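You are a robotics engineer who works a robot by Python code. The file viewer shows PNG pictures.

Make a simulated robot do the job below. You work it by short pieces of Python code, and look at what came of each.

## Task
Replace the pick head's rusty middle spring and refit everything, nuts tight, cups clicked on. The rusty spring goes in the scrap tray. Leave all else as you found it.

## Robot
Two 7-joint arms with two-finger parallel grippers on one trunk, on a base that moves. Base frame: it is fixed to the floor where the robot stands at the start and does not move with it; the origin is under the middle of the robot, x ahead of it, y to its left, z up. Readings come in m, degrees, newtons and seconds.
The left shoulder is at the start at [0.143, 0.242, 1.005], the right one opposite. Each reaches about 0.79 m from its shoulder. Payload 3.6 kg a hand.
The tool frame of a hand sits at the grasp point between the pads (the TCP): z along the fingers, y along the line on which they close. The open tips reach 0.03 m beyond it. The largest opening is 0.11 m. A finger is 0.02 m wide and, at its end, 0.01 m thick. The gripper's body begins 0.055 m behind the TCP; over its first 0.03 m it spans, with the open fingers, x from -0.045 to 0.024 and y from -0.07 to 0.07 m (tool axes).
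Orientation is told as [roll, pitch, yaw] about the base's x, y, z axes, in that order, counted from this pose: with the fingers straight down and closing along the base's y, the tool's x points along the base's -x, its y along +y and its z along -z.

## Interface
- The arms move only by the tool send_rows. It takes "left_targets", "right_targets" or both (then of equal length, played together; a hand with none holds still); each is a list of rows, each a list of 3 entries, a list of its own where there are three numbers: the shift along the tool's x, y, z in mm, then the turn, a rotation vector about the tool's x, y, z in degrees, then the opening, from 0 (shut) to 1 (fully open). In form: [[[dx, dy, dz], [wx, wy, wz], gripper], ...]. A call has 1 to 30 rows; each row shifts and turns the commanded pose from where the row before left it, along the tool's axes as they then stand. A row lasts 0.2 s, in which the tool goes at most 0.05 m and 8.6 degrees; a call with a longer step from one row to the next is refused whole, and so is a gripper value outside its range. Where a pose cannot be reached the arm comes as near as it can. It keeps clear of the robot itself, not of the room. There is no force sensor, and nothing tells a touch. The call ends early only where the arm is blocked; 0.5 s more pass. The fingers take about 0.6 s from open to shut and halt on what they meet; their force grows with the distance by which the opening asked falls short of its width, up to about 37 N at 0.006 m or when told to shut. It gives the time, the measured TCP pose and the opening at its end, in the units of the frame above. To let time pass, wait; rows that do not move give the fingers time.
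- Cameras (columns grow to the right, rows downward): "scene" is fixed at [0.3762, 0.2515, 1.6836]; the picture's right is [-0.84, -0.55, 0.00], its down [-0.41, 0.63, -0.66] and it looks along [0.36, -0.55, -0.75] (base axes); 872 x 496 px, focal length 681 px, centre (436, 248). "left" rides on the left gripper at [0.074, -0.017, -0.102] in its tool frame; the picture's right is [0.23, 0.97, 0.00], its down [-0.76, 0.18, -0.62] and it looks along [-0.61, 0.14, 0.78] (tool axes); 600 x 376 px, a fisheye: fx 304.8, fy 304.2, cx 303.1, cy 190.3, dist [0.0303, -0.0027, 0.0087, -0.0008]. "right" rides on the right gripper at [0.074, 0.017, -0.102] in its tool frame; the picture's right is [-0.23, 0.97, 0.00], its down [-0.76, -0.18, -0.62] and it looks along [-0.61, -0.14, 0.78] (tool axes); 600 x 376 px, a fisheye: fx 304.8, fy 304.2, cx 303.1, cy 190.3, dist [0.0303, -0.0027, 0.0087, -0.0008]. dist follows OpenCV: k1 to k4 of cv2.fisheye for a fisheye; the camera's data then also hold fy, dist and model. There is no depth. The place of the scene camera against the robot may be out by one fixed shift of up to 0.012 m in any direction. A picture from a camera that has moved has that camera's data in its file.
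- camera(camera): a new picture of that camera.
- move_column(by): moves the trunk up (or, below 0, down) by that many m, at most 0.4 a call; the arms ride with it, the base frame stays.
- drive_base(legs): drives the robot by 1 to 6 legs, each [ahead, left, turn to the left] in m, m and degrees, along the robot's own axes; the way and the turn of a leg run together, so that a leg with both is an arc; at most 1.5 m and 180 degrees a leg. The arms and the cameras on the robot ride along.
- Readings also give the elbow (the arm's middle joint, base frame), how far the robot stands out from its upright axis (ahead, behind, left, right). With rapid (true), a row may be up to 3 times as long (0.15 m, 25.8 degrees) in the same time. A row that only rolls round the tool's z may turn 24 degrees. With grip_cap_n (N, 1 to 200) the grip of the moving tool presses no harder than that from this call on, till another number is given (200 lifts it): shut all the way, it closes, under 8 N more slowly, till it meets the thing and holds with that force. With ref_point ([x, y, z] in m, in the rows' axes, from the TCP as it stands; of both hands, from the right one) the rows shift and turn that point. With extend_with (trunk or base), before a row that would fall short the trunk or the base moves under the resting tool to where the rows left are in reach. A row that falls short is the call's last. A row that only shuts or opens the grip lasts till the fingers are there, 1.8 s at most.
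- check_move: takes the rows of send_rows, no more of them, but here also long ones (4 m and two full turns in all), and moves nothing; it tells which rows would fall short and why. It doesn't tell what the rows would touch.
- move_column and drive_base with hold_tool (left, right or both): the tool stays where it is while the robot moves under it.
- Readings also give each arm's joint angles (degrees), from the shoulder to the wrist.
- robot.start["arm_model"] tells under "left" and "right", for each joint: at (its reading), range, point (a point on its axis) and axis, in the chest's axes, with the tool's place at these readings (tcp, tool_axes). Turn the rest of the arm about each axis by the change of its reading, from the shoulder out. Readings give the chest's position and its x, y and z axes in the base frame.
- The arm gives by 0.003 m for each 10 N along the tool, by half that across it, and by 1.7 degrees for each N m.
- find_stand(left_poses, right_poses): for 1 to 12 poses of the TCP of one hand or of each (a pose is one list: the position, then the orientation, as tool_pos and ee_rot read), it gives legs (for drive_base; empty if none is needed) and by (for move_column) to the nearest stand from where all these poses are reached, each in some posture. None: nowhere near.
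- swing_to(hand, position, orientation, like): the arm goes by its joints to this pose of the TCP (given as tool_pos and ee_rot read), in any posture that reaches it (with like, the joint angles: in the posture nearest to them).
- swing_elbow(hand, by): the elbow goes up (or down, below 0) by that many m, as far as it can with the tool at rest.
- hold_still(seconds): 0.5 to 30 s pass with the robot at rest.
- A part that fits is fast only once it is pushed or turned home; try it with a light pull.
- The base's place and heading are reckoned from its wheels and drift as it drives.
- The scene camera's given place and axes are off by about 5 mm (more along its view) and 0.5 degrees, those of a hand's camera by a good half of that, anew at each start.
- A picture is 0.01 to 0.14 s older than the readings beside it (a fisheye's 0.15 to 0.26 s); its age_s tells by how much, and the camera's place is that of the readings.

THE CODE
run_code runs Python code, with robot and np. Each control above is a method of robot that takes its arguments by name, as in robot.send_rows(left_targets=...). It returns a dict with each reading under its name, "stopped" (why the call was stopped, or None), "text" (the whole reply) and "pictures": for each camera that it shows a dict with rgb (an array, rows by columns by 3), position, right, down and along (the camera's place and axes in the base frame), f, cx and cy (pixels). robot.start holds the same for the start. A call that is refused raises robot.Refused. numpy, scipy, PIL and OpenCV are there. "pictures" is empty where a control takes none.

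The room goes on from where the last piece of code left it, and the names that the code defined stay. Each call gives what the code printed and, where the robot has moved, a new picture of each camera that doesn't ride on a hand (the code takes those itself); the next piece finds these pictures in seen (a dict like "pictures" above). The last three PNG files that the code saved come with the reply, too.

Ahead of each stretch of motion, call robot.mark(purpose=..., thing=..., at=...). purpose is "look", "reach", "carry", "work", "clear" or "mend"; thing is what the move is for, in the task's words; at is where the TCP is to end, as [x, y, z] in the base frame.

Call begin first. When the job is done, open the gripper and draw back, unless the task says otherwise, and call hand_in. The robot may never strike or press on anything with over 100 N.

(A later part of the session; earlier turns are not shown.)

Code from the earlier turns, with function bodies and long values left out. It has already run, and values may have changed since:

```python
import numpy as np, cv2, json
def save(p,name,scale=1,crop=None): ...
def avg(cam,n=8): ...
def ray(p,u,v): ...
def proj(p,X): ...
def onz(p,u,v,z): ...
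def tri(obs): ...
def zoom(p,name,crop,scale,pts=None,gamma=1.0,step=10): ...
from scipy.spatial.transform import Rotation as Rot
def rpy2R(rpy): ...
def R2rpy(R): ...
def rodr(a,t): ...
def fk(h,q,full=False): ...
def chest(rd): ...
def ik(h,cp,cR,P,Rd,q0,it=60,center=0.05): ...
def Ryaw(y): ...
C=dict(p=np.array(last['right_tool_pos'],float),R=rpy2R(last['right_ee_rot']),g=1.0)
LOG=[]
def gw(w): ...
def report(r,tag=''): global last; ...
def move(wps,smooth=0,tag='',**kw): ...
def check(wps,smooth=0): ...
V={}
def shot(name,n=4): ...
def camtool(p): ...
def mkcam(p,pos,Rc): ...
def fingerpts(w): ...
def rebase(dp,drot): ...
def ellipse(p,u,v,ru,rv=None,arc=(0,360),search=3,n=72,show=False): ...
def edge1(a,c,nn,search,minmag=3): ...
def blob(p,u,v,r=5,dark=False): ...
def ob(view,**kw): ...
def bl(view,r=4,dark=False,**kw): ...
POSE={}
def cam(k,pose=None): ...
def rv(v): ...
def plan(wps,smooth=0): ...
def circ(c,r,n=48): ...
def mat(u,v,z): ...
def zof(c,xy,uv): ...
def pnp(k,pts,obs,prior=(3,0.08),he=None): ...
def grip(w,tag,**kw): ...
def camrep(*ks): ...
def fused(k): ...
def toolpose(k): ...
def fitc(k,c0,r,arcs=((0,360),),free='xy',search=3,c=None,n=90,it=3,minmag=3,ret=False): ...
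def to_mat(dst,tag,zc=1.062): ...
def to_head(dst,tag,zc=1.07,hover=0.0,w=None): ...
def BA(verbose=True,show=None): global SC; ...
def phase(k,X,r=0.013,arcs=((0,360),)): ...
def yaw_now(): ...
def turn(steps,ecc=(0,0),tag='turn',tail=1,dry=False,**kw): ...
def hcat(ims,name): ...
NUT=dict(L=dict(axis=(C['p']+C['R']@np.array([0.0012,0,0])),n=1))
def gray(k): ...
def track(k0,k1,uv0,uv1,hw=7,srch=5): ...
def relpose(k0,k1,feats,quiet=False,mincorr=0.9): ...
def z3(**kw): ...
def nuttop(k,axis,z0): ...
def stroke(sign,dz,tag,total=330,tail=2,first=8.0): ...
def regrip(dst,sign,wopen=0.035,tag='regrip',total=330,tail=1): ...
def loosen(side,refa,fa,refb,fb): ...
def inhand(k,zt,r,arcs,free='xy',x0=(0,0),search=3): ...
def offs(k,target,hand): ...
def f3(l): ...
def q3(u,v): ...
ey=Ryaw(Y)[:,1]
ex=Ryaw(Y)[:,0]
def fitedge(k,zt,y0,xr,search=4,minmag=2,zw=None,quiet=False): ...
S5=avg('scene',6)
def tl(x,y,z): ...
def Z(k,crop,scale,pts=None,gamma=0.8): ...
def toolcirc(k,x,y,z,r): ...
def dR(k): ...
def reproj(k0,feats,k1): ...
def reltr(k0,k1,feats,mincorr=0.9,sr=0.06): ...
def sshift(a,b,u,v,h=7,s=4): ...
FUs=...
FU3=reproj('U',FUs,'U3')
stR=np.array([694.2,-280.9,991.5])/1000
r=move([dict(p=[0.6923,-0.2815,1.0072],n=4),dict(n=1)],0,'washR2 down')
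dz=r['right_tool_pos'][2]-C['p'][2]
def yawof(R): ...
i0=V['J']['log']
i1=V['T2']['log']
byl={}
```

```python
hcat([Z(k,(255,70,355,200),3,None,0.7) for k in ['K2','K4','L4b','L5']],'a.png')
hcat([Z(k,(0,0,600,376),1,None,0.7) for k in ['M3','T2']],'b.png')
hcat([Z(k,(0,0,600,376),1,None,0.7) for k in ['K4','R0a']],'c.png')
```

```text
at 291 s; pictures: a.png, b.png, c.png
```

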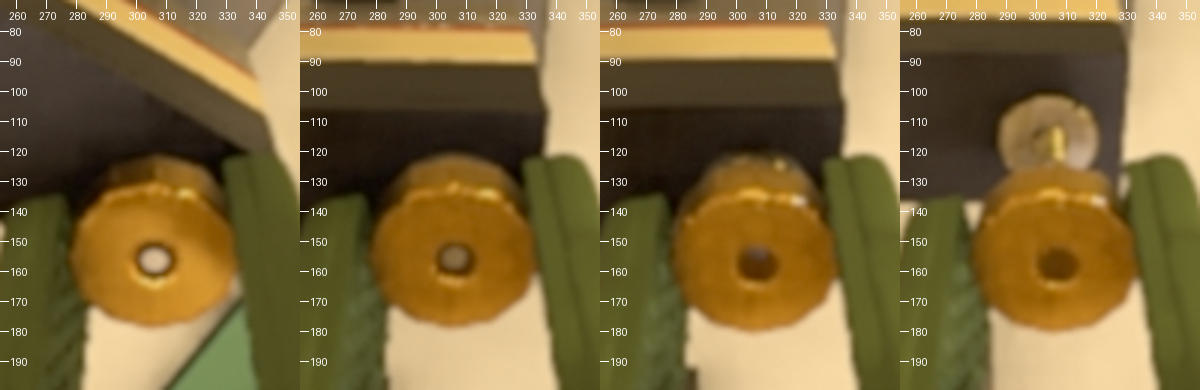

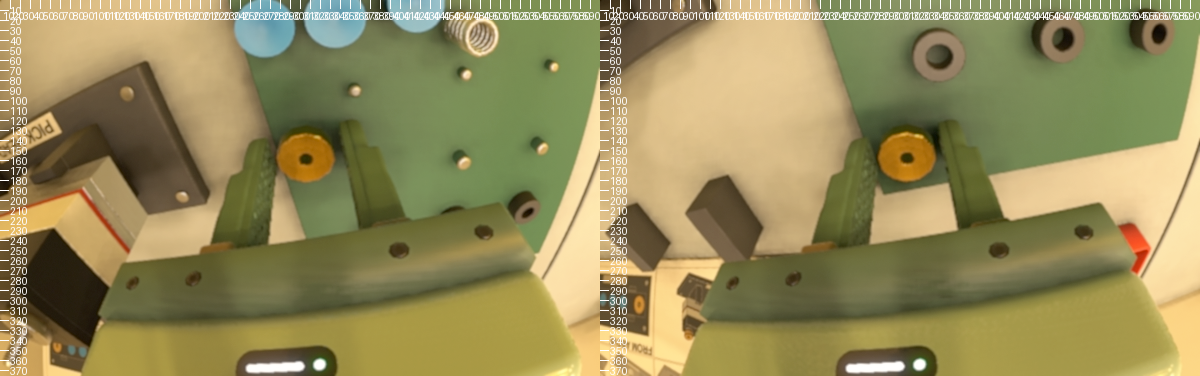

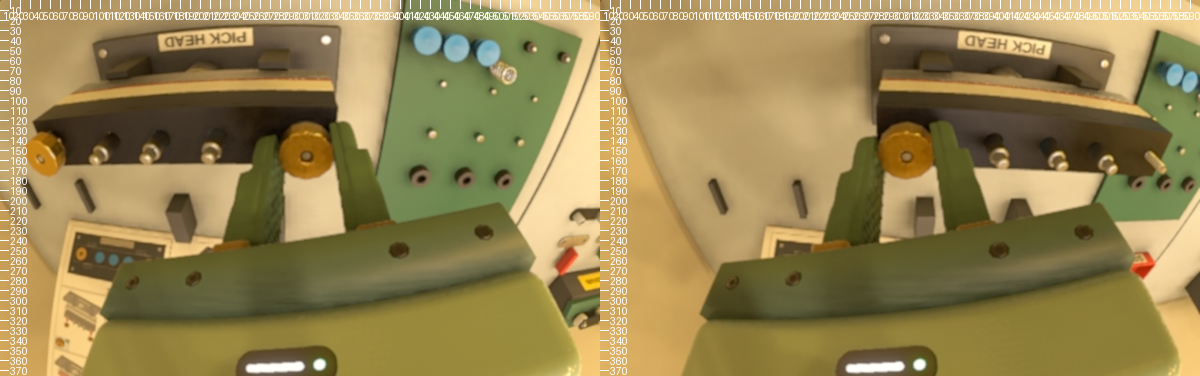

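```python
for i in range(i0-1,26):
    l=LOG[i]; dr=np.degrees(Rot.from_matrix(l['mR']@l['cR'].T).as_rotvec())
    print(i,l['tag'],l['t'],(l['cp']*1000).round(1),'yaw',round(((yawof(l['cR'])+180)%360)-180,1),((l['mp']-l['cp'])*1000).round(1),dr.round(1),l['w'],np.round(l['q']).astype(int),byl.get(i,''),[(toolpose(k)[0]*1000).round(1) for k in byl.get(i,[])])
for k in ['K2','K4','L4b','L5','M','M2','R0a','R4b','T']:
    f=inhand(k,17,0.0132,((125,235),),'xy',(0,0)); h=inhand(k,17,0.0035,((0,360),),'xyr',(0,0),search=2)
```

```text
18 release cupR 42.3 [618.  -32.7 900.5] yaw -82.9 [ 1.9  0.8 -0.4] [ 0.  -0.2  0. ] 0.0382 [  82   58 -111  124 -139   81  -27] ['I2'] [array([619.5, -32.8, 899.9])]
19 nutL hover 46.6 [ 672.5 -118.2 1041.5] yaw 149.1 [ 1.  -0.3  0.7] [-0.3 -0.1 -0.1] 0.0382 [  87   78  -87  126 -128  106   66] ['J'] [array([ 673.5, -118.2, 1041.8])]
20 nutL pre 49.9 [ 673.  -117.7 1011.5] yaw 52.1 [1.1 1.7 0.4] [-0.3 -0.   0.1] 0.0382 [  80   77  -86  125 -130  101  165] ['K'] [array([ 674.3, -116.2, 1011. ])]
21 nutL grip 50.9 [ 673.  -117.7 1011.5] yaw 52.1 [1.3 1.4 0.7] [-0.3  0.1  0.1] 0.026 [  80   77  -86  125 -130  101  165] ['K2'] [array([ 674.4, -116.8, 1012. ])]
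22 nutL turn 180 53.4 [ 671.5 -119.6 1011.5] yaw -127.9 [1.1 0.6 0.4] [-0.  -0.   0.3] 0.026 [  92   78  -98  125 -127   97  -13] ['K3'] [array([ 673.4, -118.4, 1012.4])]
23 nutL turn 330 55.3 [ 673.4 -118.2 1011.5] yaw 22.1 [1.5 0.7 0.6] [ 0.  -0.1  0.3] 0.026 [ 105   76 -112  125 -124   94 -162] ['K4'] [array([ 675. , -117.1, 1013. ])]
24 L1 rewind 59.2 [ 672.3 -118.6 1012.4] yaw 52.1 [0.8 0.4 0.3] [-0.2 -0.2 -0.3] 0.0351 [  78   77  -84  125 -130  101  165]  []
25 grip 59.8 [ 672.3 -118.6 1012.4] yaw 52.1 [0.7 0.1 0.3] [-0.2 -0.4 -0. ] 0.0262 [  78   78  -84  125 -130  101  165] ['L1a'] [array([ 673.3, -118. , 1011.5])]
  K2 circle W=[ 673.6 -117.7  995. ] r=13.20 tool=[ 1.23  0.05 17.  ] n=24/28 mad=0.15
  K2 circle W=[ 674.2 -117.3  995. ] r=2.70 tool=[ 0.53 -0.16 17.  ] n=76/90 mad=0.26
  K4 circle W=[ 673.7 -117.5  996. ] r=13.20 tool=[ 1.25  0.11 17.  ] n=28/28 mad=0.22
  K4 circle W=[ 674.1 -116.9  996. ] r=2.84 tool=[ 0.74  0.5  17.  ] n=86/90 mad=0.37
  L4b circle W=[ 673.2 -118.1 1001.8] r=13.20 tool=[ 0.24  0.06 17.  ] n=28/28 mad=0.15
  L4b circle W=[ 672.8 -117.9 1001.8] r=3.28 tool=[ 0.48  0.42 17.  ] n=90/90 mad=0.14
  L5 circle W=[ 671.8 -117.4 1031.2] r=13.20 tool=[ 0.25  0.09 17.  ] n=28/28 mad=0.14
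  L5 circle W=[ 671.5 -117.1 1031.2] r=3.24 tool=[ 0.41  0.48 17.  ] n=90/90 mad=0.12
  M circle W=[683.4 -21.4 894.2] r=13.20 tool=[ 0.11  0.35 17.  ] n=28/28 mad=0.25
  M circle W=[683.2 -21.5 894.2] r=3.19 tool=[ 0.33  0.29 17.  ] n=90/90 mad=0.13
  M2 circle W=[682.9 -21.4 881.9] r=13.20 tool=[-0.02  0.47 17.  ] n=28/28 mad=0.27
  M2 circle W=[682.5 -21.6 881.9] r=3.22 tool=[ 0.36  0.27 17.  ] n=90/90 mad=0.14
  R0a circle W=[ 694.3 -279.7  995.2] r=13.20 tool=[ 1.32  0.26 17.  ] n=28/28 mad=0.16
  R0a circle W=[ 695.3 -279.6  995.2] r=2.76 tool=[ 0.31 -0.04 17.  ] n=79/90 mad=0.18
  R4b circle W=[ 694.6 -280.1 1001.9] r=13.20 tool=[ 0.66  0.02 17.  ] n=28/28 mad=0.20
  R4b circle W=[ 694.7 -279.9 1001.9] r=3.15 tool=[ 0.63  0.24 17.  ] n=90/90 mad=0.20
  T circle W=[799.4  -2.  880.6] r=13.20 tool=[ 0.19  0.24 17.  ] n=28/28 mad=0.22
  T circle W=[799.   -2.1 880.6] r=3.04 tool=[ 0.58  0.19 17.  ] n=90/90 mad=0.23
at 291 s; pictures: none, as the robot has not moved
```

```python
robot.mark(purpose='reach',thing='left nut',at=[0.6829,-0.0215,0.8985])
p=np.array([0.6803,-0.0225,0.8995])
move([dict(d=[0,0,0.022],n=1),dict(p=[0.690,-0.255,1.045],n=1),dict(p=[0.681,-0.07,1.045],w=0.036,v=44),dict(p=[0.6803,-0.028,1.01],n=2),dict(p=p+[0,0,0.05],n=2),dict(p=p+[0,0,0.017],n=2),dict(n=2)],1,'nutL2 hover')
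shot('BW',8); camrep('BW')
f=fitc('BW',[0.6829,-0.0215,0.8815],0.0132,((70,290),),'xy',search=5)
h=fitc('BW',f['X'],0.0032,((0,360),),'xy',search=2)
phase('BW',f['X'],0.0132,((70,290),))
hcat([Z('BW',(265,100,345,180),8,np.r_[f['uv'],h['uv']],0.7)],'a.png')
Z('BW',(0,0,600,376),2,None,0.7).save('b.png')
```

```text
[141] nutL2 hover t=294.4 cmd=[680.3 -22.5 916.5] meas-cmd=[ 2.8 -0.1 -1.6] drot=[-0.2  -0.02 -0.3 ] w=0.0365 q=[  71   56  -89  113 -138   93  -46] stop=None
BW cam [ 5.8 -0.7 -2.1] [-0.1  -0.08 -0.15] meas [ 2.8 -0.1 -1.6] [-0.2  -0.02 -0.3 ] fk [ 4.4 -1.   0.6] [-0.2  -0.09 -0.22] 0.199
  BW circle W=[683.2 -20.8 881.5] r=13.20 tool=[ 1.75 -0.75 33.26] n=54/55 mad=0.28
  BW circle W=[683.5 -20.7 881.5] r=3.20 tool=[ 1.89 -0.47 33.26] n=90/90 mad=0.34
  BW circle W=[683.1 -20.7 881.5] r=13.37 tool=[ 1.93 -0.82 33.26] n=107/110 mad=0.24
   vertex at 20.8 flat normal at 5.8 amp 0.137
at 294 s; pictures: scene, a.png, b.png
```

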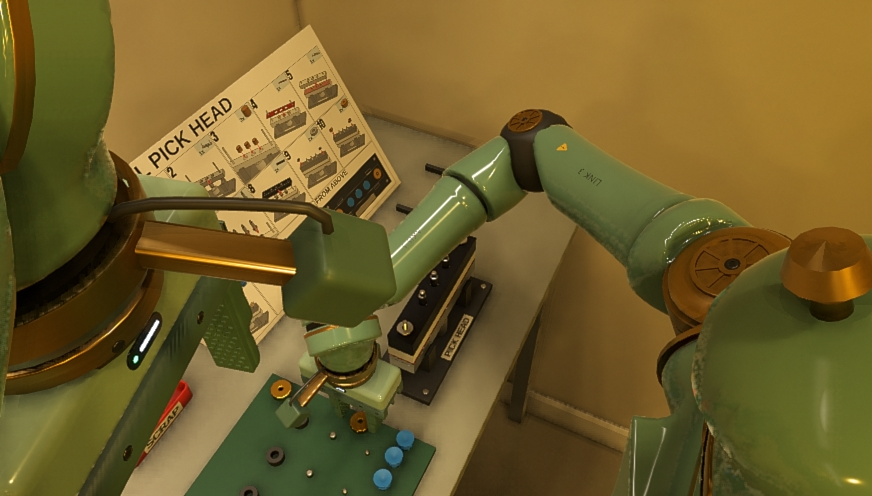

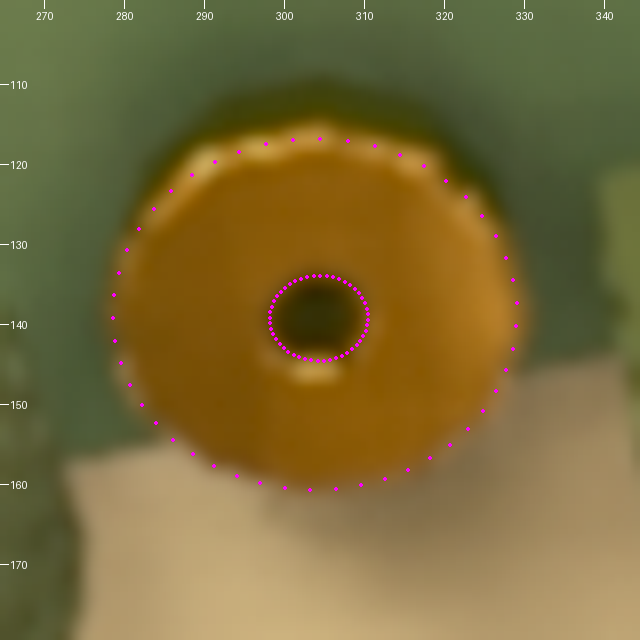

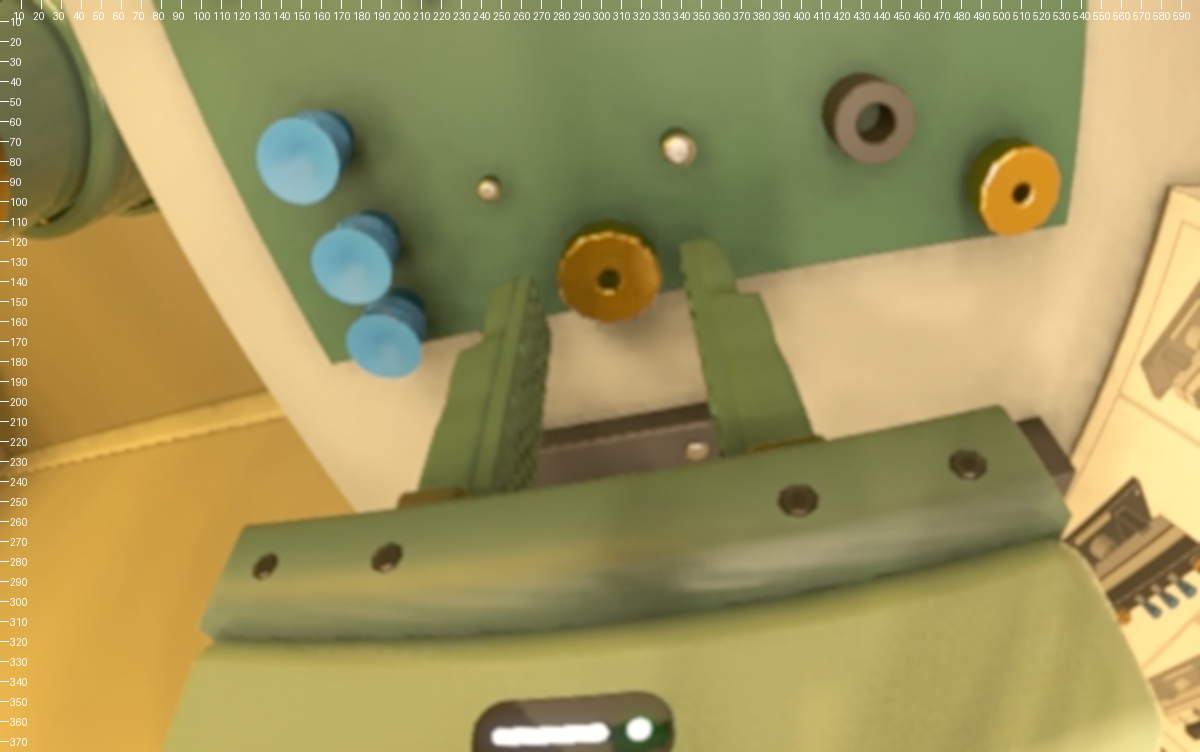

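```python
move([dict(p=[0.6798,-0.0210,0.9002],n=3),dict(n=2)],0,'nutL2 pre')
shot('BX',8); camrep('BX')
FBW=[(243,93,0.873),(338,73,.8755),(435,60,.8785),(509,94,.8815),(148,80,.8886),(175,133,.8886),(191,172,.8886),(166,180,.866),(531,110,.866),(115,55,.866),(541,40,.866),(420,129,.866)]
relpose('BW','BX',FBW)
f=fitc('BX',[0.6832,-0.0208,0.8815],0.0132,((70,290),),'xy',search=4)
h=fitc('BX',f['X'],0.0032,((0,360),),'xy',search=2)
f=fitc('BX',f['X'],0.0132,((70,290),),'xyr',search=3)
```

```text
[142] nutL2 pre t=295.7 cmd=[679.8 -21.  900.2] meas-cmd=[ 2.5 -1.6 -1.2] drot=[-0.2  -0.02 -0.3 ] w=0.0365 q=[  69   56  -89  112 -139   91  -45] stop=None
BX cam [ 5.4 -1.8 -0.7] [-0.06 -0.03 -0.19] meas [ 2.5 -1.6 -1.2] [-0.2  -0.02 -0.3 ] fk [ 2.9 -0.9  1.2] [-0.13 -0.05 -0.19] 0.199
  BX vs BW: n=11/12 rms=0.31 T=[682.41 -21.9  897.76] T-cmd=[ 2.61 -0.9  -2.44] sd=[0.07 0.08 0.11]
  BX circle W=[683.3 -20.9 881.5] r=13.20 tool=[ 0.87  1.03 16.26] n=54/55 mad=0.21
  BX circle W=[683.6 -20.8 881.5] r=3.20 tool=[ 0.92  1.31 16.26] n=90/90 mad=0.30
  BX circle W=[683.3 -20.7 881.5] r=13.36 tool=[ 1.05  1.06 16.27] n=54/55 mad=0.16
at 296 s; pictures: scene
```

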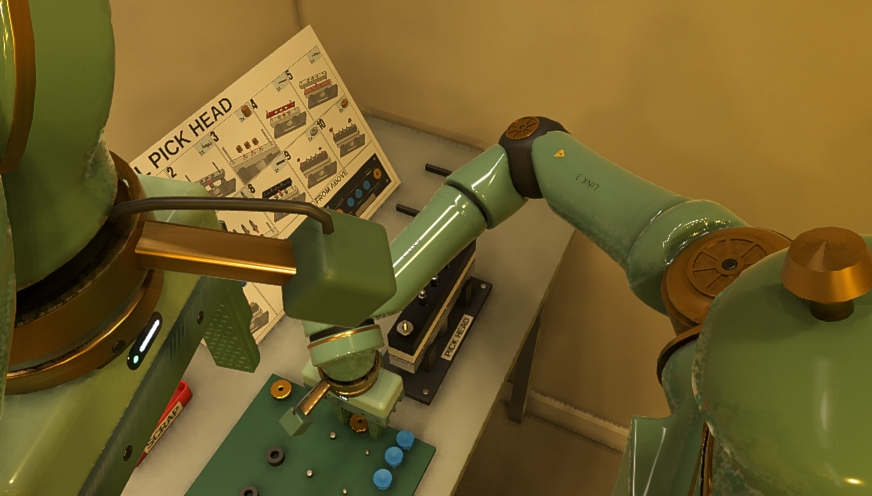

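```python
move([dict(d=0.0006*ex+0.0006*ey+[0,0,0.0005],n=1),dict(w=0.016,n=1),dict(n=1)],0,'nutL2 grip')
shot('BY',6); relpose('BW','BY',FBW)
ztN=(toolpose('BY')[0][2]-0.8815)*1000; print(ztN)
f=inhand('BY',ztN,0.0132,((125,235),),'xy',(0,0)); h=inhand('BY',ztN,0.0032,((0,360),),'xy',(0,0),search=2)
robot.mark(purpose='carry',thing='left nut',at=[0.674,-0.1175,1.016])
ax=np.array([0.6724,-0.1180])
wps=[dict(d=[0,0,0.02],n=1),dict(d=[0,0,0.035],n=1),dict(p=[0.679,-0.035,1.02],yaw=-50,n=4),dict(p=[0.676,-0.075,1.047],yaw=-17,n=4),dict(p=np.r_[ax,1.043],yaw=16,n=4),dict(p=np.r_[ax,1.037],yaw=22.1,n=1),dict(p=np.r_[ax,1.030],n=2),dict(n=3)]
check(wps,1)
move(wps,1,'nutL2 over')
shot('BZ',8); camrep('BZ')
f=inhand('BZ',ztN,0.0132,((125,235),),'xy',(0,0)); h=inhand('BZ',ztN,0.0032,((0,360),),'xy',(0,0),search=2)
Z('BZ',(0,0,600,376),2,None,0.7).save('b.png')
hcat([Z('BZ',(265,90,345,185),7,None,0.7),Z('L4b',(265,90,345,185),7,None,0.7)],'a.png')
```

```text
[143] nutL2 grip t=296.6 cmd=[680.3 -20.3 900.7] meas-cmd=[ 2.9 -0.8 -1.5] drot=[-0.21  0.07 -0.3 ] w=0.0258 q=[  69   55  -89  111 -139   92  -45] stop=None
  BY vs BW: n=11/12 rms=0.27 T=[683.67 -20.18 898.96] T-cmd=[ 3.35  0.15 -1.74] sd=[0.08 0.07 0.11]
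17.458831213969628
  BY circle W=[683.7 -20.7 881.5] r=13.20 tool=[-0.51  0.05 17.46] n=28/28 mad=0.22
  BY circle W=[684.  -20.7 881.5] r=3.20 tool=[-0.59  0.32 17.46] n=90/90 mad=0.38
21 every row is in reach
[144] nutL2 over t=300.9 cmd=[ 672.4 -118.  1030. ] meas-cmd=[ 1.7 -0.1 -1.3] drot=[-0.26 -0.43 -0.3 ] w=0.0258 q=[  95   78  -97  126 -126  101 -164] stop=None
BZ cam [ 2.5  0.5 -0.3] [-0.31 -0.34 -0.36] meas [ 1.7 -0.1 -1.3] [-0.26 -0.43 -0.3 ] fk [ 2.5 -0.9  0.7] [-0.32 -0.39 -0.36] 0.198
  BZ circle W=[ 674.8 -117.  1011.8] r=13.20 tool=[-0.74  0.1  17.46] n=28/28 mad=0.18
  BZ circle W=[ 674.7 -116.8 1011.8] r=3.20 tool=[-0.75  0.34 17.46] n=90/90 mad=0.24
at 301 s; pictures: scene, b.png, a.png
```

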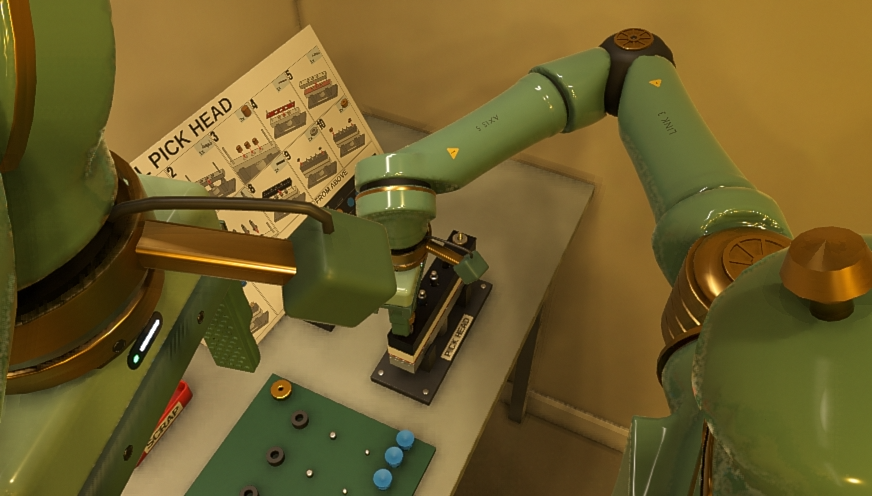

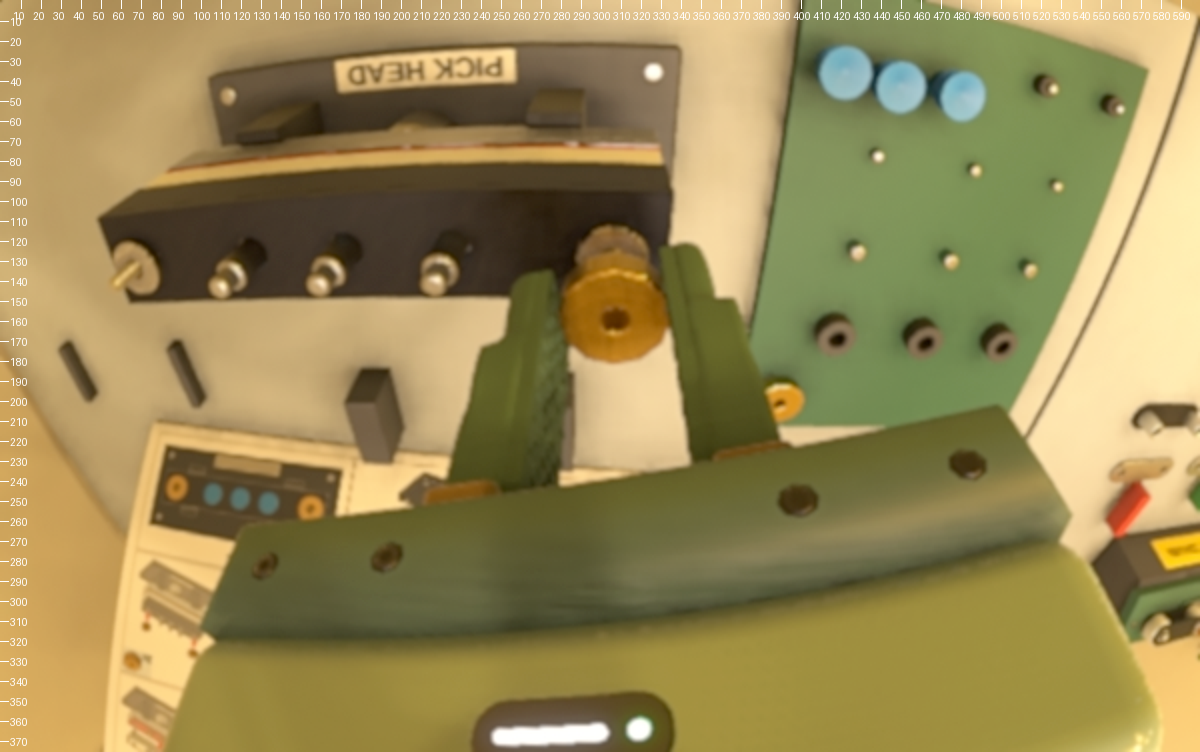

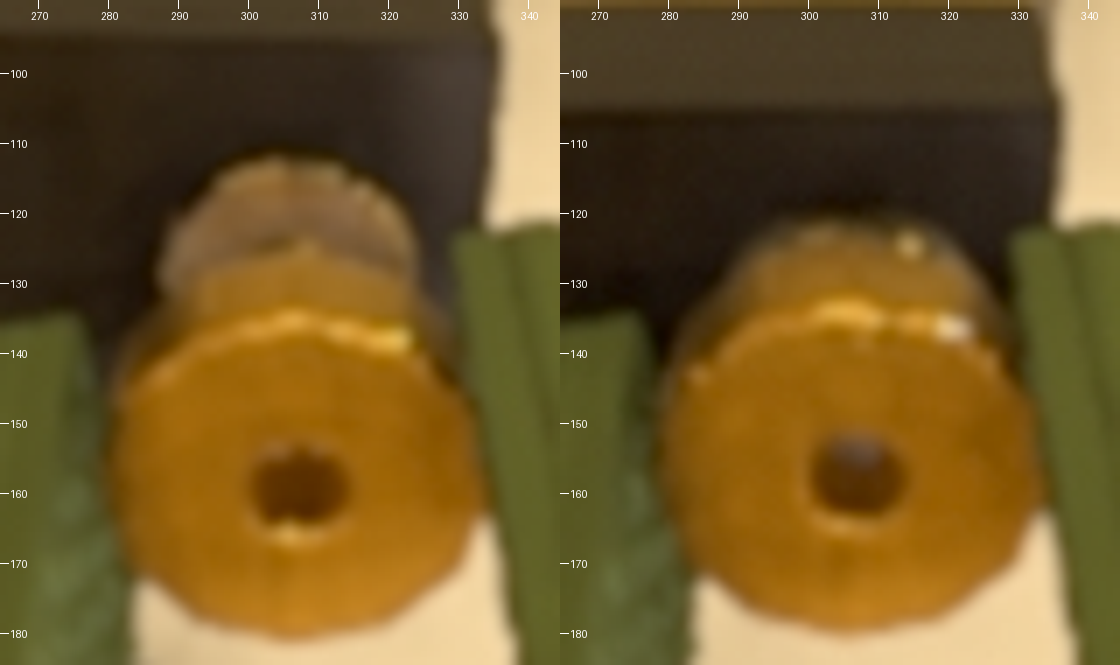

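```python
a=fitc('BO',[0.6745,-0.1175,0.979],0.01025,((60,300),),'xy',search=4)
b=fitc('BO',[0.6745,-0.1175,0.9915],0.003,((110,250),),'xy',search=3)
FBZ=[(326,35,0.8726),(114,47,0.8726),(338,23,.871),(105,38,.871),(168,35,0.872),(257,28,.872),(422,35,.8886),(450,42,.8886),(480,47,.8886),(438,77,.873),(487,84,.873),(428,125,.8755),(475,130,.8755),(417,167,.8785),(499,172,.8785),(572,35,.866),(183,185,.892),(33,173,.873),(100,199,.873),(88,243,.90),(278,50,0.91)]
POSE.pop('BZ',None)
d1=reltr('BZ','L4b',FBZ); d2=reltr('BZ','K4',FBZ); d3=reltr('BZ','L5',FBZ)
T=toolpose('BZ')[0]; print('BZ',T*1000,'L4b in BZ frame',(T+d1)*1000,toolpose('L4b')[0]*1000,'K4',(T+d2)*1000,toolpose('K4')[0]*1000)
w=fitc('BZ',[0.6745,-0.1175,0.979],0.01025,((-85,85),),'xy',search=4)
w2=fitc('BZ',[0.6745,-0.1175,0.979],0.01025,((-85,85),),'xyr',search=4)
w5=fitc('L5',[0.6735,-0.1178,0.979],0.01025,((-100,100),),'xy',search=4)
print([sshift(S5,seen['scene'],u,v,h=4) for u,v in [(390,362),(412,371)]])
hcat([Z('BZ',(275,100,335,150),10,w['uv'],0.7),Z('L5',(275,90,335,140),10,w5['uv'],0.7)],'a.png')
hcat([Z('BO',(280,125,335,180),10,np.r_[a['uv'],b['uv']],0.7)],'b.png')
```

```text
BO circle W=[ 674.4 -118.   979. ] r=10.25 tool=[-2.93 -0.52 27.42] n=54/60 mad=0.16
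  BO circle W=[ 673.8 -118.2  991.5] r=3.00 tool=[-3.1  -1.01 14.92] n=35/35 mad=0.12
  L4b-BZ: n=20 rms=0.15 dT=[ -1.13   0.3  -10.62] dR=[ 0.43 -0.03 -1.11]
  K4-BZ: n=21 rms=0.19 dT=[  0.25   0.86 -16.16] dR=[0.31 0.35 0.13]
  L5-BZ: n=21 rms=0.20 dT=[-2.38  0.69 18.62] dR=[0.36 0.08 0.27]
BZ [ 674.0178 -117.3148 1029.2923] L4b in BZ frame [ 672.8922 -117.0177 1018.6682] [ 673.2979 -118.1505 1018.7857] K4 [ 674.2637 -116.457  1013.1358] [ 674.9573 -117.1245 1013.0365]
  BZ circle W=[ 675.  -117.2  979. ] r=10.25 tool=[-0.73  0.06 50.3 ] n=43/43 mad=0.23
  BZ circle W=[ 675.3 -117.2  979. ] r=10.47 tool=[-1.02  0.02 50.3 ] n=43/43 mad=0.23
  L5 circle W=[ 674.2 -118.   979. ] r=10.25 tool=[-1.49 -1.24 69.18] n=50/50 mad=0.08
[(array([-0.25,  0.  ]), 0.993), (array([-0.25,  0.  ]), 0.991)]
at 301 s; pictures: a.png, b.png
```

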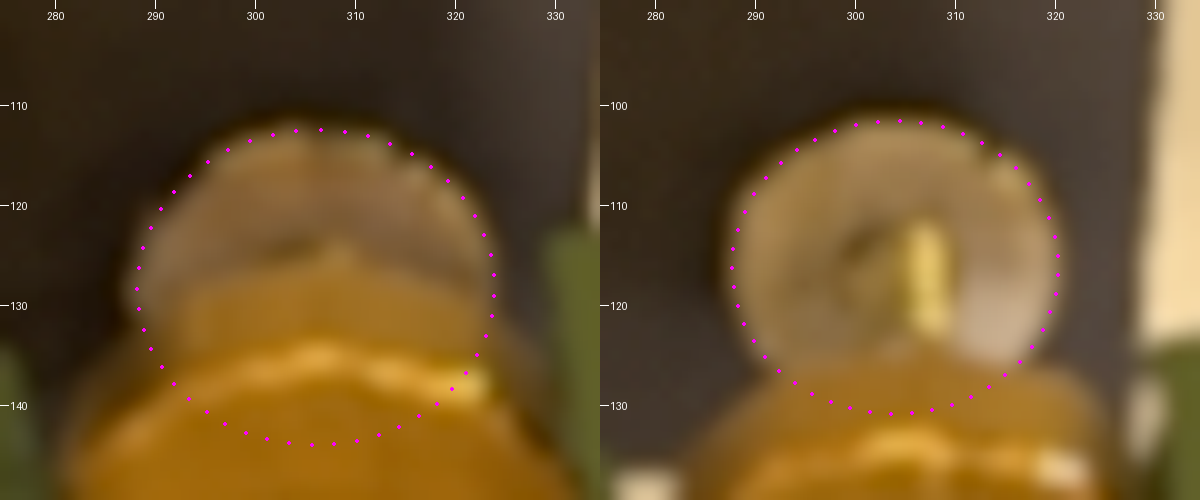

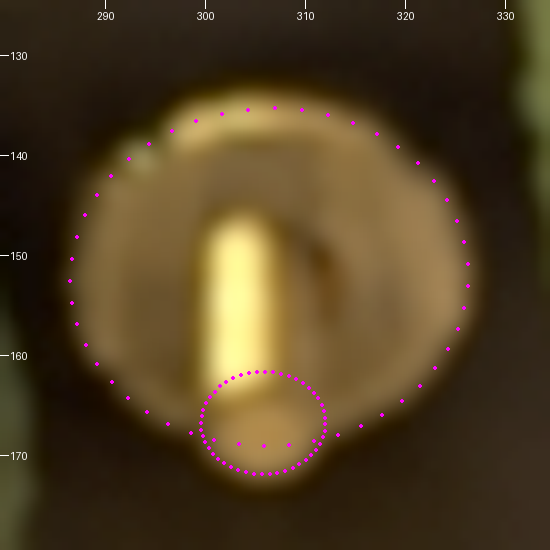

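```python
relpose('BZ','L4b',FBZ) if False else None
def pose_in(k0,k1,feats):
    old=POSE.get(k1); P=relpose(k0,k1,feats); 
    if old is None: POSE.pop(k1)
    else: POSE[k1]=old
    return P
for k in ['L4b','L5','K4']:
    P=pose_in('BZ',k,FBZ); c1=cam(k,P); c0=cam('BZ')
    for (u,v,z) in [(327,65,0.917),(300,63,0.917),(250,62,0.917),(165,68,0.917),(328,74,0.938),(310,80,0.951),(218,140,0.9974),(160,141,0.9974),(110,143,0.9974)]:
        X=onz(c0,u,v,z); t=track('BZ',k,(u,v),proj(c1,X))
        if t is None: continue
        print('   ',(u,v),'now-then',((X-onz(c1,t[0][0],t[0][1],z))*1000).round(2)[:2],round(t[1],2),np.linalg.eigvalsh(t[2]).round(2))
hcat([Z('BZ',(270,45,345,125),8,None,0.7),Z('L4b',(270,50,345,130),8,None,0.7)],'a.png')
```

```text
L4b vs BZ: n=20/21 rms=0.15 T=[ 672.8  -117.06 1018.64] T-cmd=[0.54 1.58 0.47] sd=[0.14 0.12 0.09]
    (327, 65) now-then [-1.14 -1.39] 0.95 [0.1 1. ]
    (300, 63) now-then [ 0.94 -0.17] 0.94 [0.17 1.  ]
    (250, 62) now-then [ 0.21 -0.99] 1.0 [0.01 1.  ]
    (165, 68) now-then [-0.22 -1.29] 0.99 [0.04 1.  ]
    (328, 74) now-then [-0.64 -1.43] 0.95 [0.82 1.  ]
    (310, 80) now-then [ 0.01 -3.84] 1.0 [0. 1.]
    (218, 140) now-then [ 0.16 -0.92] 0.9 [0.72 1.  ]
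    (160, 141) now-then [-0.06 -0.57] 0.91 [0.68 1.  ]
    (110, 143) now-then [-0.63 -0.8 ] 0.89 [0.75 1.  ]
  L5 vs BZ: n=21/21 rms=0.19 T=[ 671.4  -116.75 1047.87] T-cmd=[-0.86  1.89 -0.3 ] sd=[0.2  0.15 0.11]
    (327, 65) now-then [ 0.28 -1.43] 0.96 [0.29 1.  ]
    (300, 63) now-then [1.  1.1] 0.96 [0.2 1. ]
    (250, 62) now-then [ 0.6  -2.55] 1.0 [0.01 1.  ]
    (165, 68) now-then [-0.48  0.96] 0.97 [0.04 1.  ]
    (328, 74) now-then [ 0.7  -0.73] 0.87 [0.36 1.  ]
    (310, 80) now-then [ 0.4  -2.31] 0.99 [0. 1.]
    (218, 140) now-then [ 0.24 -0.53] 0.9 [0.73 1.  ]
    (160, 141) now-then [-0.24 -0.15] 0.91 [0.72 1.  ]
    (110, 143) now-then [-0.89 -0.42] 0.96 [0.68 1.  ]
  K4 vs BZ: n=21/21 rms=0.19 T=[ 674.19 -116.48 1013.12] T-cmd=[0.82 1.72 1.62] sd=[0.14 0.12 0.08]
    (327, 65) now-then [ 1.57 -0.33] 0.87 [0.45 1.  ]
    (300, 63) now-then [ 0.98 -0.12] 0.94 [0.14 1.  ]
    (250, 62) now-then [0.02 1.28] 1.0 [0. 1.]
    (165, 68) now-then [-0.13 -1.03] 0.99 [0.04 1.  ]
    (328, 74) now-then [-0.59 -1.08] 0.93 [0.62 1.  ]
    (310, 80) now-then [ 0.49 -6.11] 1.0 [0. 1.]
    (218, 140) now-then [ 0.25 -0.74] 0.89 [0.64 1.  ]
    (160, 141) now-then [-0.05 -0.46] 0.9 [0.78 1.  ]
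    (110, 143) now-then [-0.46 -0.45] 0.89 [0.85 1.  ]
at 301 s; pictures: a.png
```

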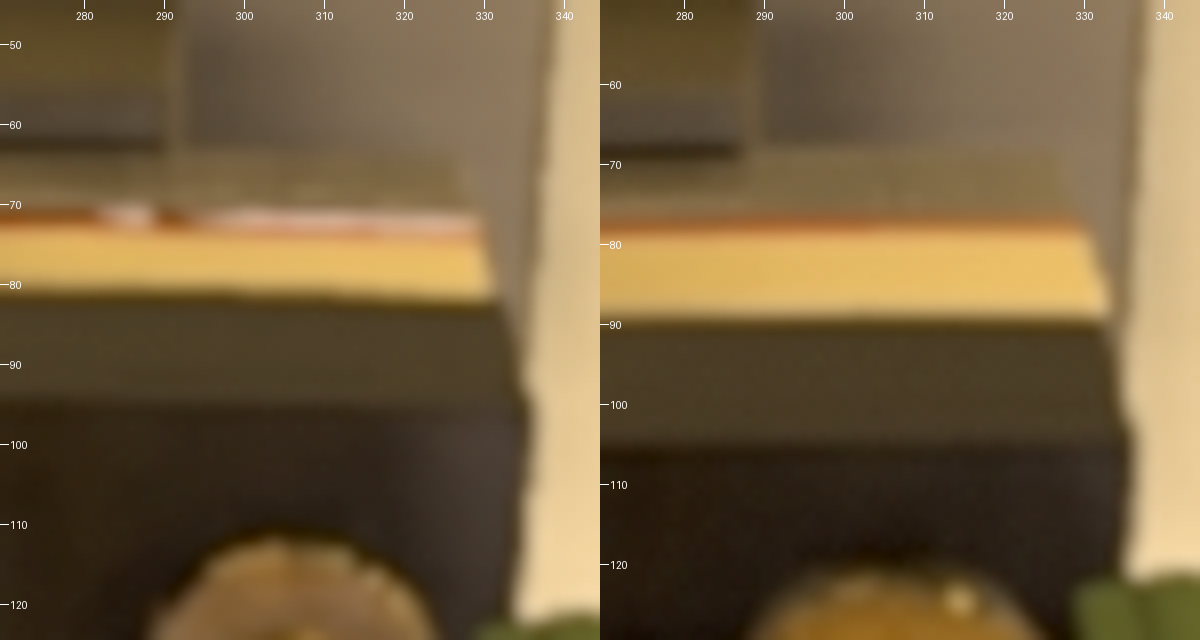

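```python
move([dict(p=[0.6719,-0.1184,1.0278],n=1),dict(n=2)],0,'nutL2 align')
shot('CA',8); relpose('BZ','CA',FBZ)
w=fitc('CA',[0.6745,-0.1175,0.979],0.01025,((-75,75),),'xy',search=3)
print('hand - wanted',(toolpose('CA')[0][:2]*1000-[673.4,-117.7]).round(2))
hcat([Z('CA',(275,100,335,180),8,w['uv'],0.7)],'a.png')
```

```text
[145] nutL2 align t=301.6 cmd=[ 671.9 -118.4 1027.8] meas-cmd=[ 1.   1.1 -0.9] drot=[-0.3  -0.33 -0.4 ] w=0.0258 q=[  95   78  -97  126 -126  101 -164] stop=None
  CA vs BZ: n=21/21 rms=0.07 T=[ 673.64 -117.48 1027.56] T-cmd=[ 1.74  0.92 -0.24] sd=[0.13 0.12 0.08]
  CA circle W=[ 675.  -117.2  979. ] r=10.25 tool=[-1.12  0.09 48.57] n=38/38 mad=0.13
hand - wanted [0.24 0.22]
at 302 s; pictures: scene, a.png
```

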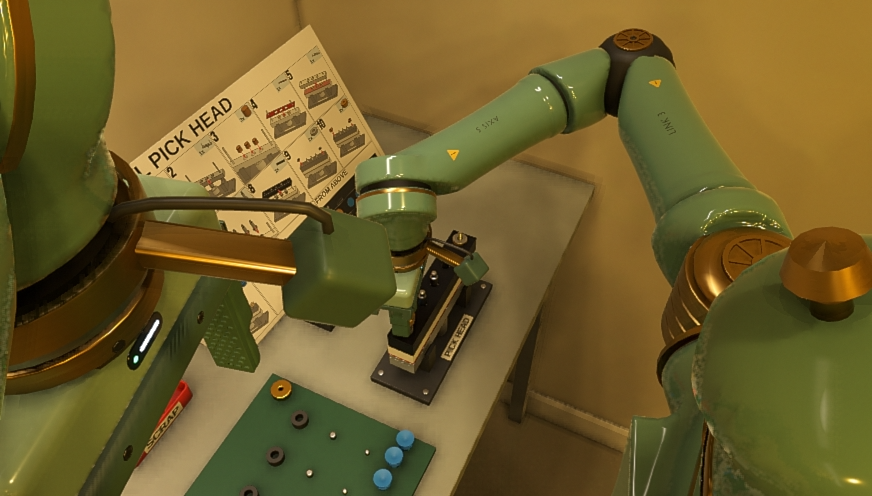

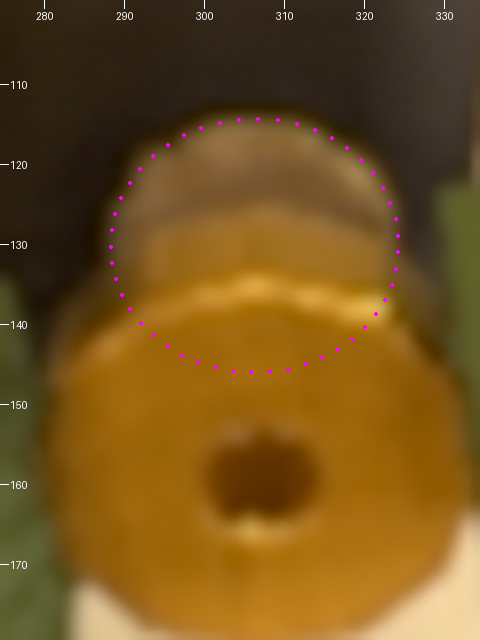

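```python
move([dict(p=[0.6718,-0.1185,1.0205],n=4),dict(n=2)],0,'nutL2 on')
shot('CB',8); relpose('BZ','CB',FBZ)
print('hand - wanted',(toolpose('CB')[0][:2]*1000-[673.4,-117.7]).round(2))
f=inhand('CB',ztN,0.0132,((125,235),),'xy',(0,0))
hcat([Z('CB',(275,100,335,180),8,None,0.7),Z('L4b',(275,100,335,180),8,None,0.7)],'a.png')
```

```text
[146] nutL2 on t=302.9 cmd=[ 671.8 -118.5 1020.5] meas-cmd=[ 1.9 -0.7 -0.3] drot=[-0.37 -0.15 -0.4 ] w=0.0258 q=[  94   78  -98  126 -127  100 -164] stop=None
  CB vs BZ: n=20/21 rms=0.13 T=[ 673.51 -117.37 1020.32] T-cmd=[ 1.71  1.13 -0.18] sd=[0.14 0.12 0.09]
hand - wanted [0.11 0.33]
  CB circle W=[ 674.2 -117.1 1002.9] r=13.20 tool=[-0.7   0.13 17.46] n=28/28 mad=0.19
at 303 s; pictures: scene, a.png
```

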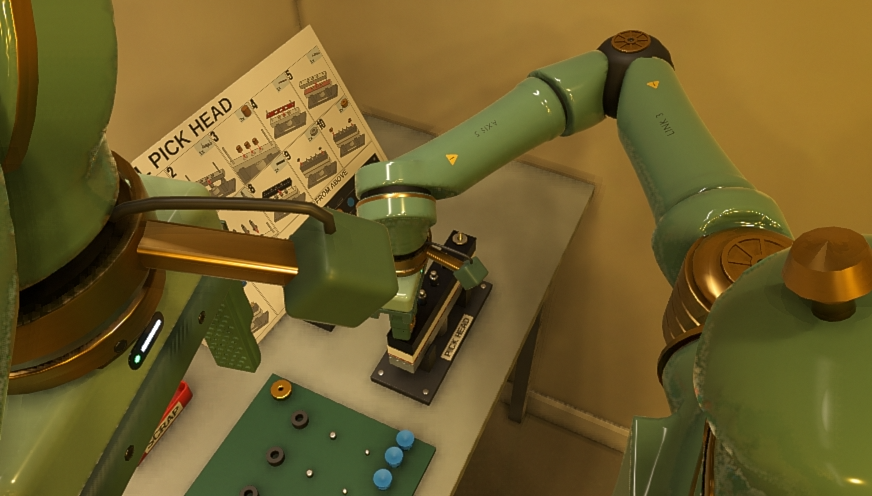

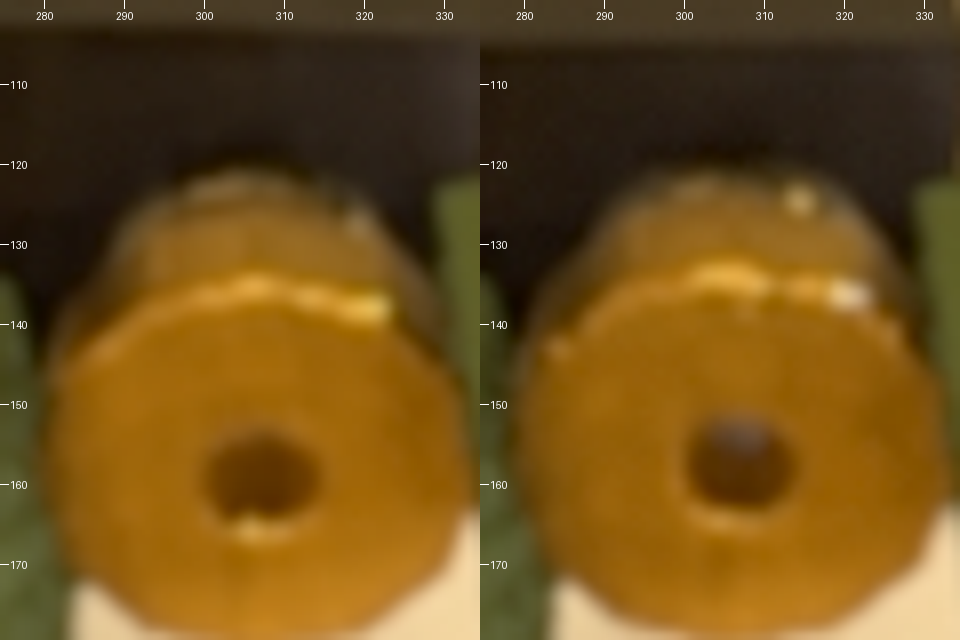

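```python
move([dict(p=[0.6717,-0.1186,1.0142],n=3),dict(n=2)],0,'nutL2 touch')
shot('CC',8); relpose('BZ','CC',FBZ); camrep('CC')
f=inhand('CC',ztN,0.0132,((125,235),),'xy',(0,0))
hcat([Z('CC',(275,100,335,180),8,None,0.7),Z('L3b',(275,100,335,180),8,None,0.7)],'a.png')
```

```text
[147] nutL2 touch t=304.0 cmd=[ 671.7 -118.6 1014.2] meas-cmd=[1.7 0.4 2.6] drot=[-0.33 -0.24 -0.4 ] w=0.0258 q=[  93   78  -98  126 -127   99 -163] stop=None
  CC vs BZ: n=21/21 rms=0.16 T=[ 673.03 -117.58 1017.19] T-cmd=[1.33 1.02 2.99] sd=[0.14 0.12 0.08]
CC cam [3.6 1.5 3.2] [-0.32 -0.15 -0.3 ] meas [1.7 0.4 2.6] [-0.33 -0.24 -0.4 ] fk [ 1.  -0.   2.2] [-0.33 -0.32 -0.47] 0.198
  CC circle W=[ 673.7 -117.4  999.7] r=13.20 tool=[-0.63  0.1  17.46] n=28/28 mad=0.17
at 304 s; pictures: scene, a.png
```

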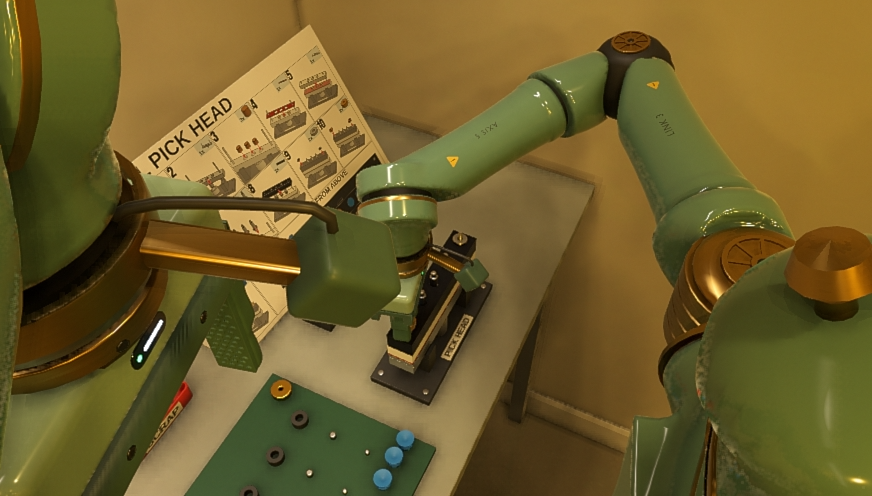

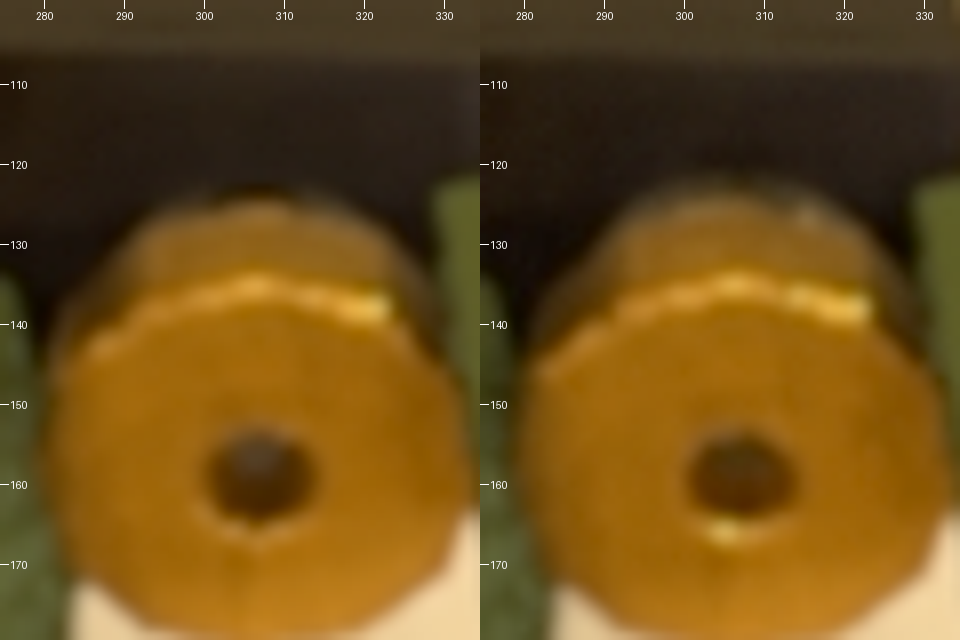

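```python
robot.mark(purpose='work',thing='left nut',at=[0.6735,-0.1175,1.012])
turn([330/14]*14,ecc=(-0.35,0),tag='TL0',tail=2)
shot('CD',8); camrep('CD')
Z('CD',(0,0,600,376),2,None,0.7).save('b.png')
f=inhand('CD',ztN,0.0132,((125,235),),'xy',(0,0))
hcat([Z('CD',(275,100,335,180),8,None,0.7),Z('L4a',(275,100,335,180),8,None,0.7)],'a.png')
```

```text
[148] TL0 t=307.5 cmd=[ 671.8 -118.7 1014.2] meas-cmd=[ 2.3 -0.5  1.2] drot=[-0.24  0.18 -0.2 ] w=0.0258 q=[  71   77  -74  125 -132  106  162] stop=None
CD cam [ 3.5 -1.9  2.2] [-0.04  0.03 -0.22] meas [ 2.3 -0.5  1.2] [-0.24  0.18 -0.2 ] fk [ 1.8 -0.1  1.2] [-0.07  0.03 -0.24] 0.197
  CD circle W=[ 674.1 -118.1  998.6] r=13.20 tool=[-1.03  0.84 17.46] n=26/28 mad=0.33
at 308 s; pictures: scene, b.png, a.png
```

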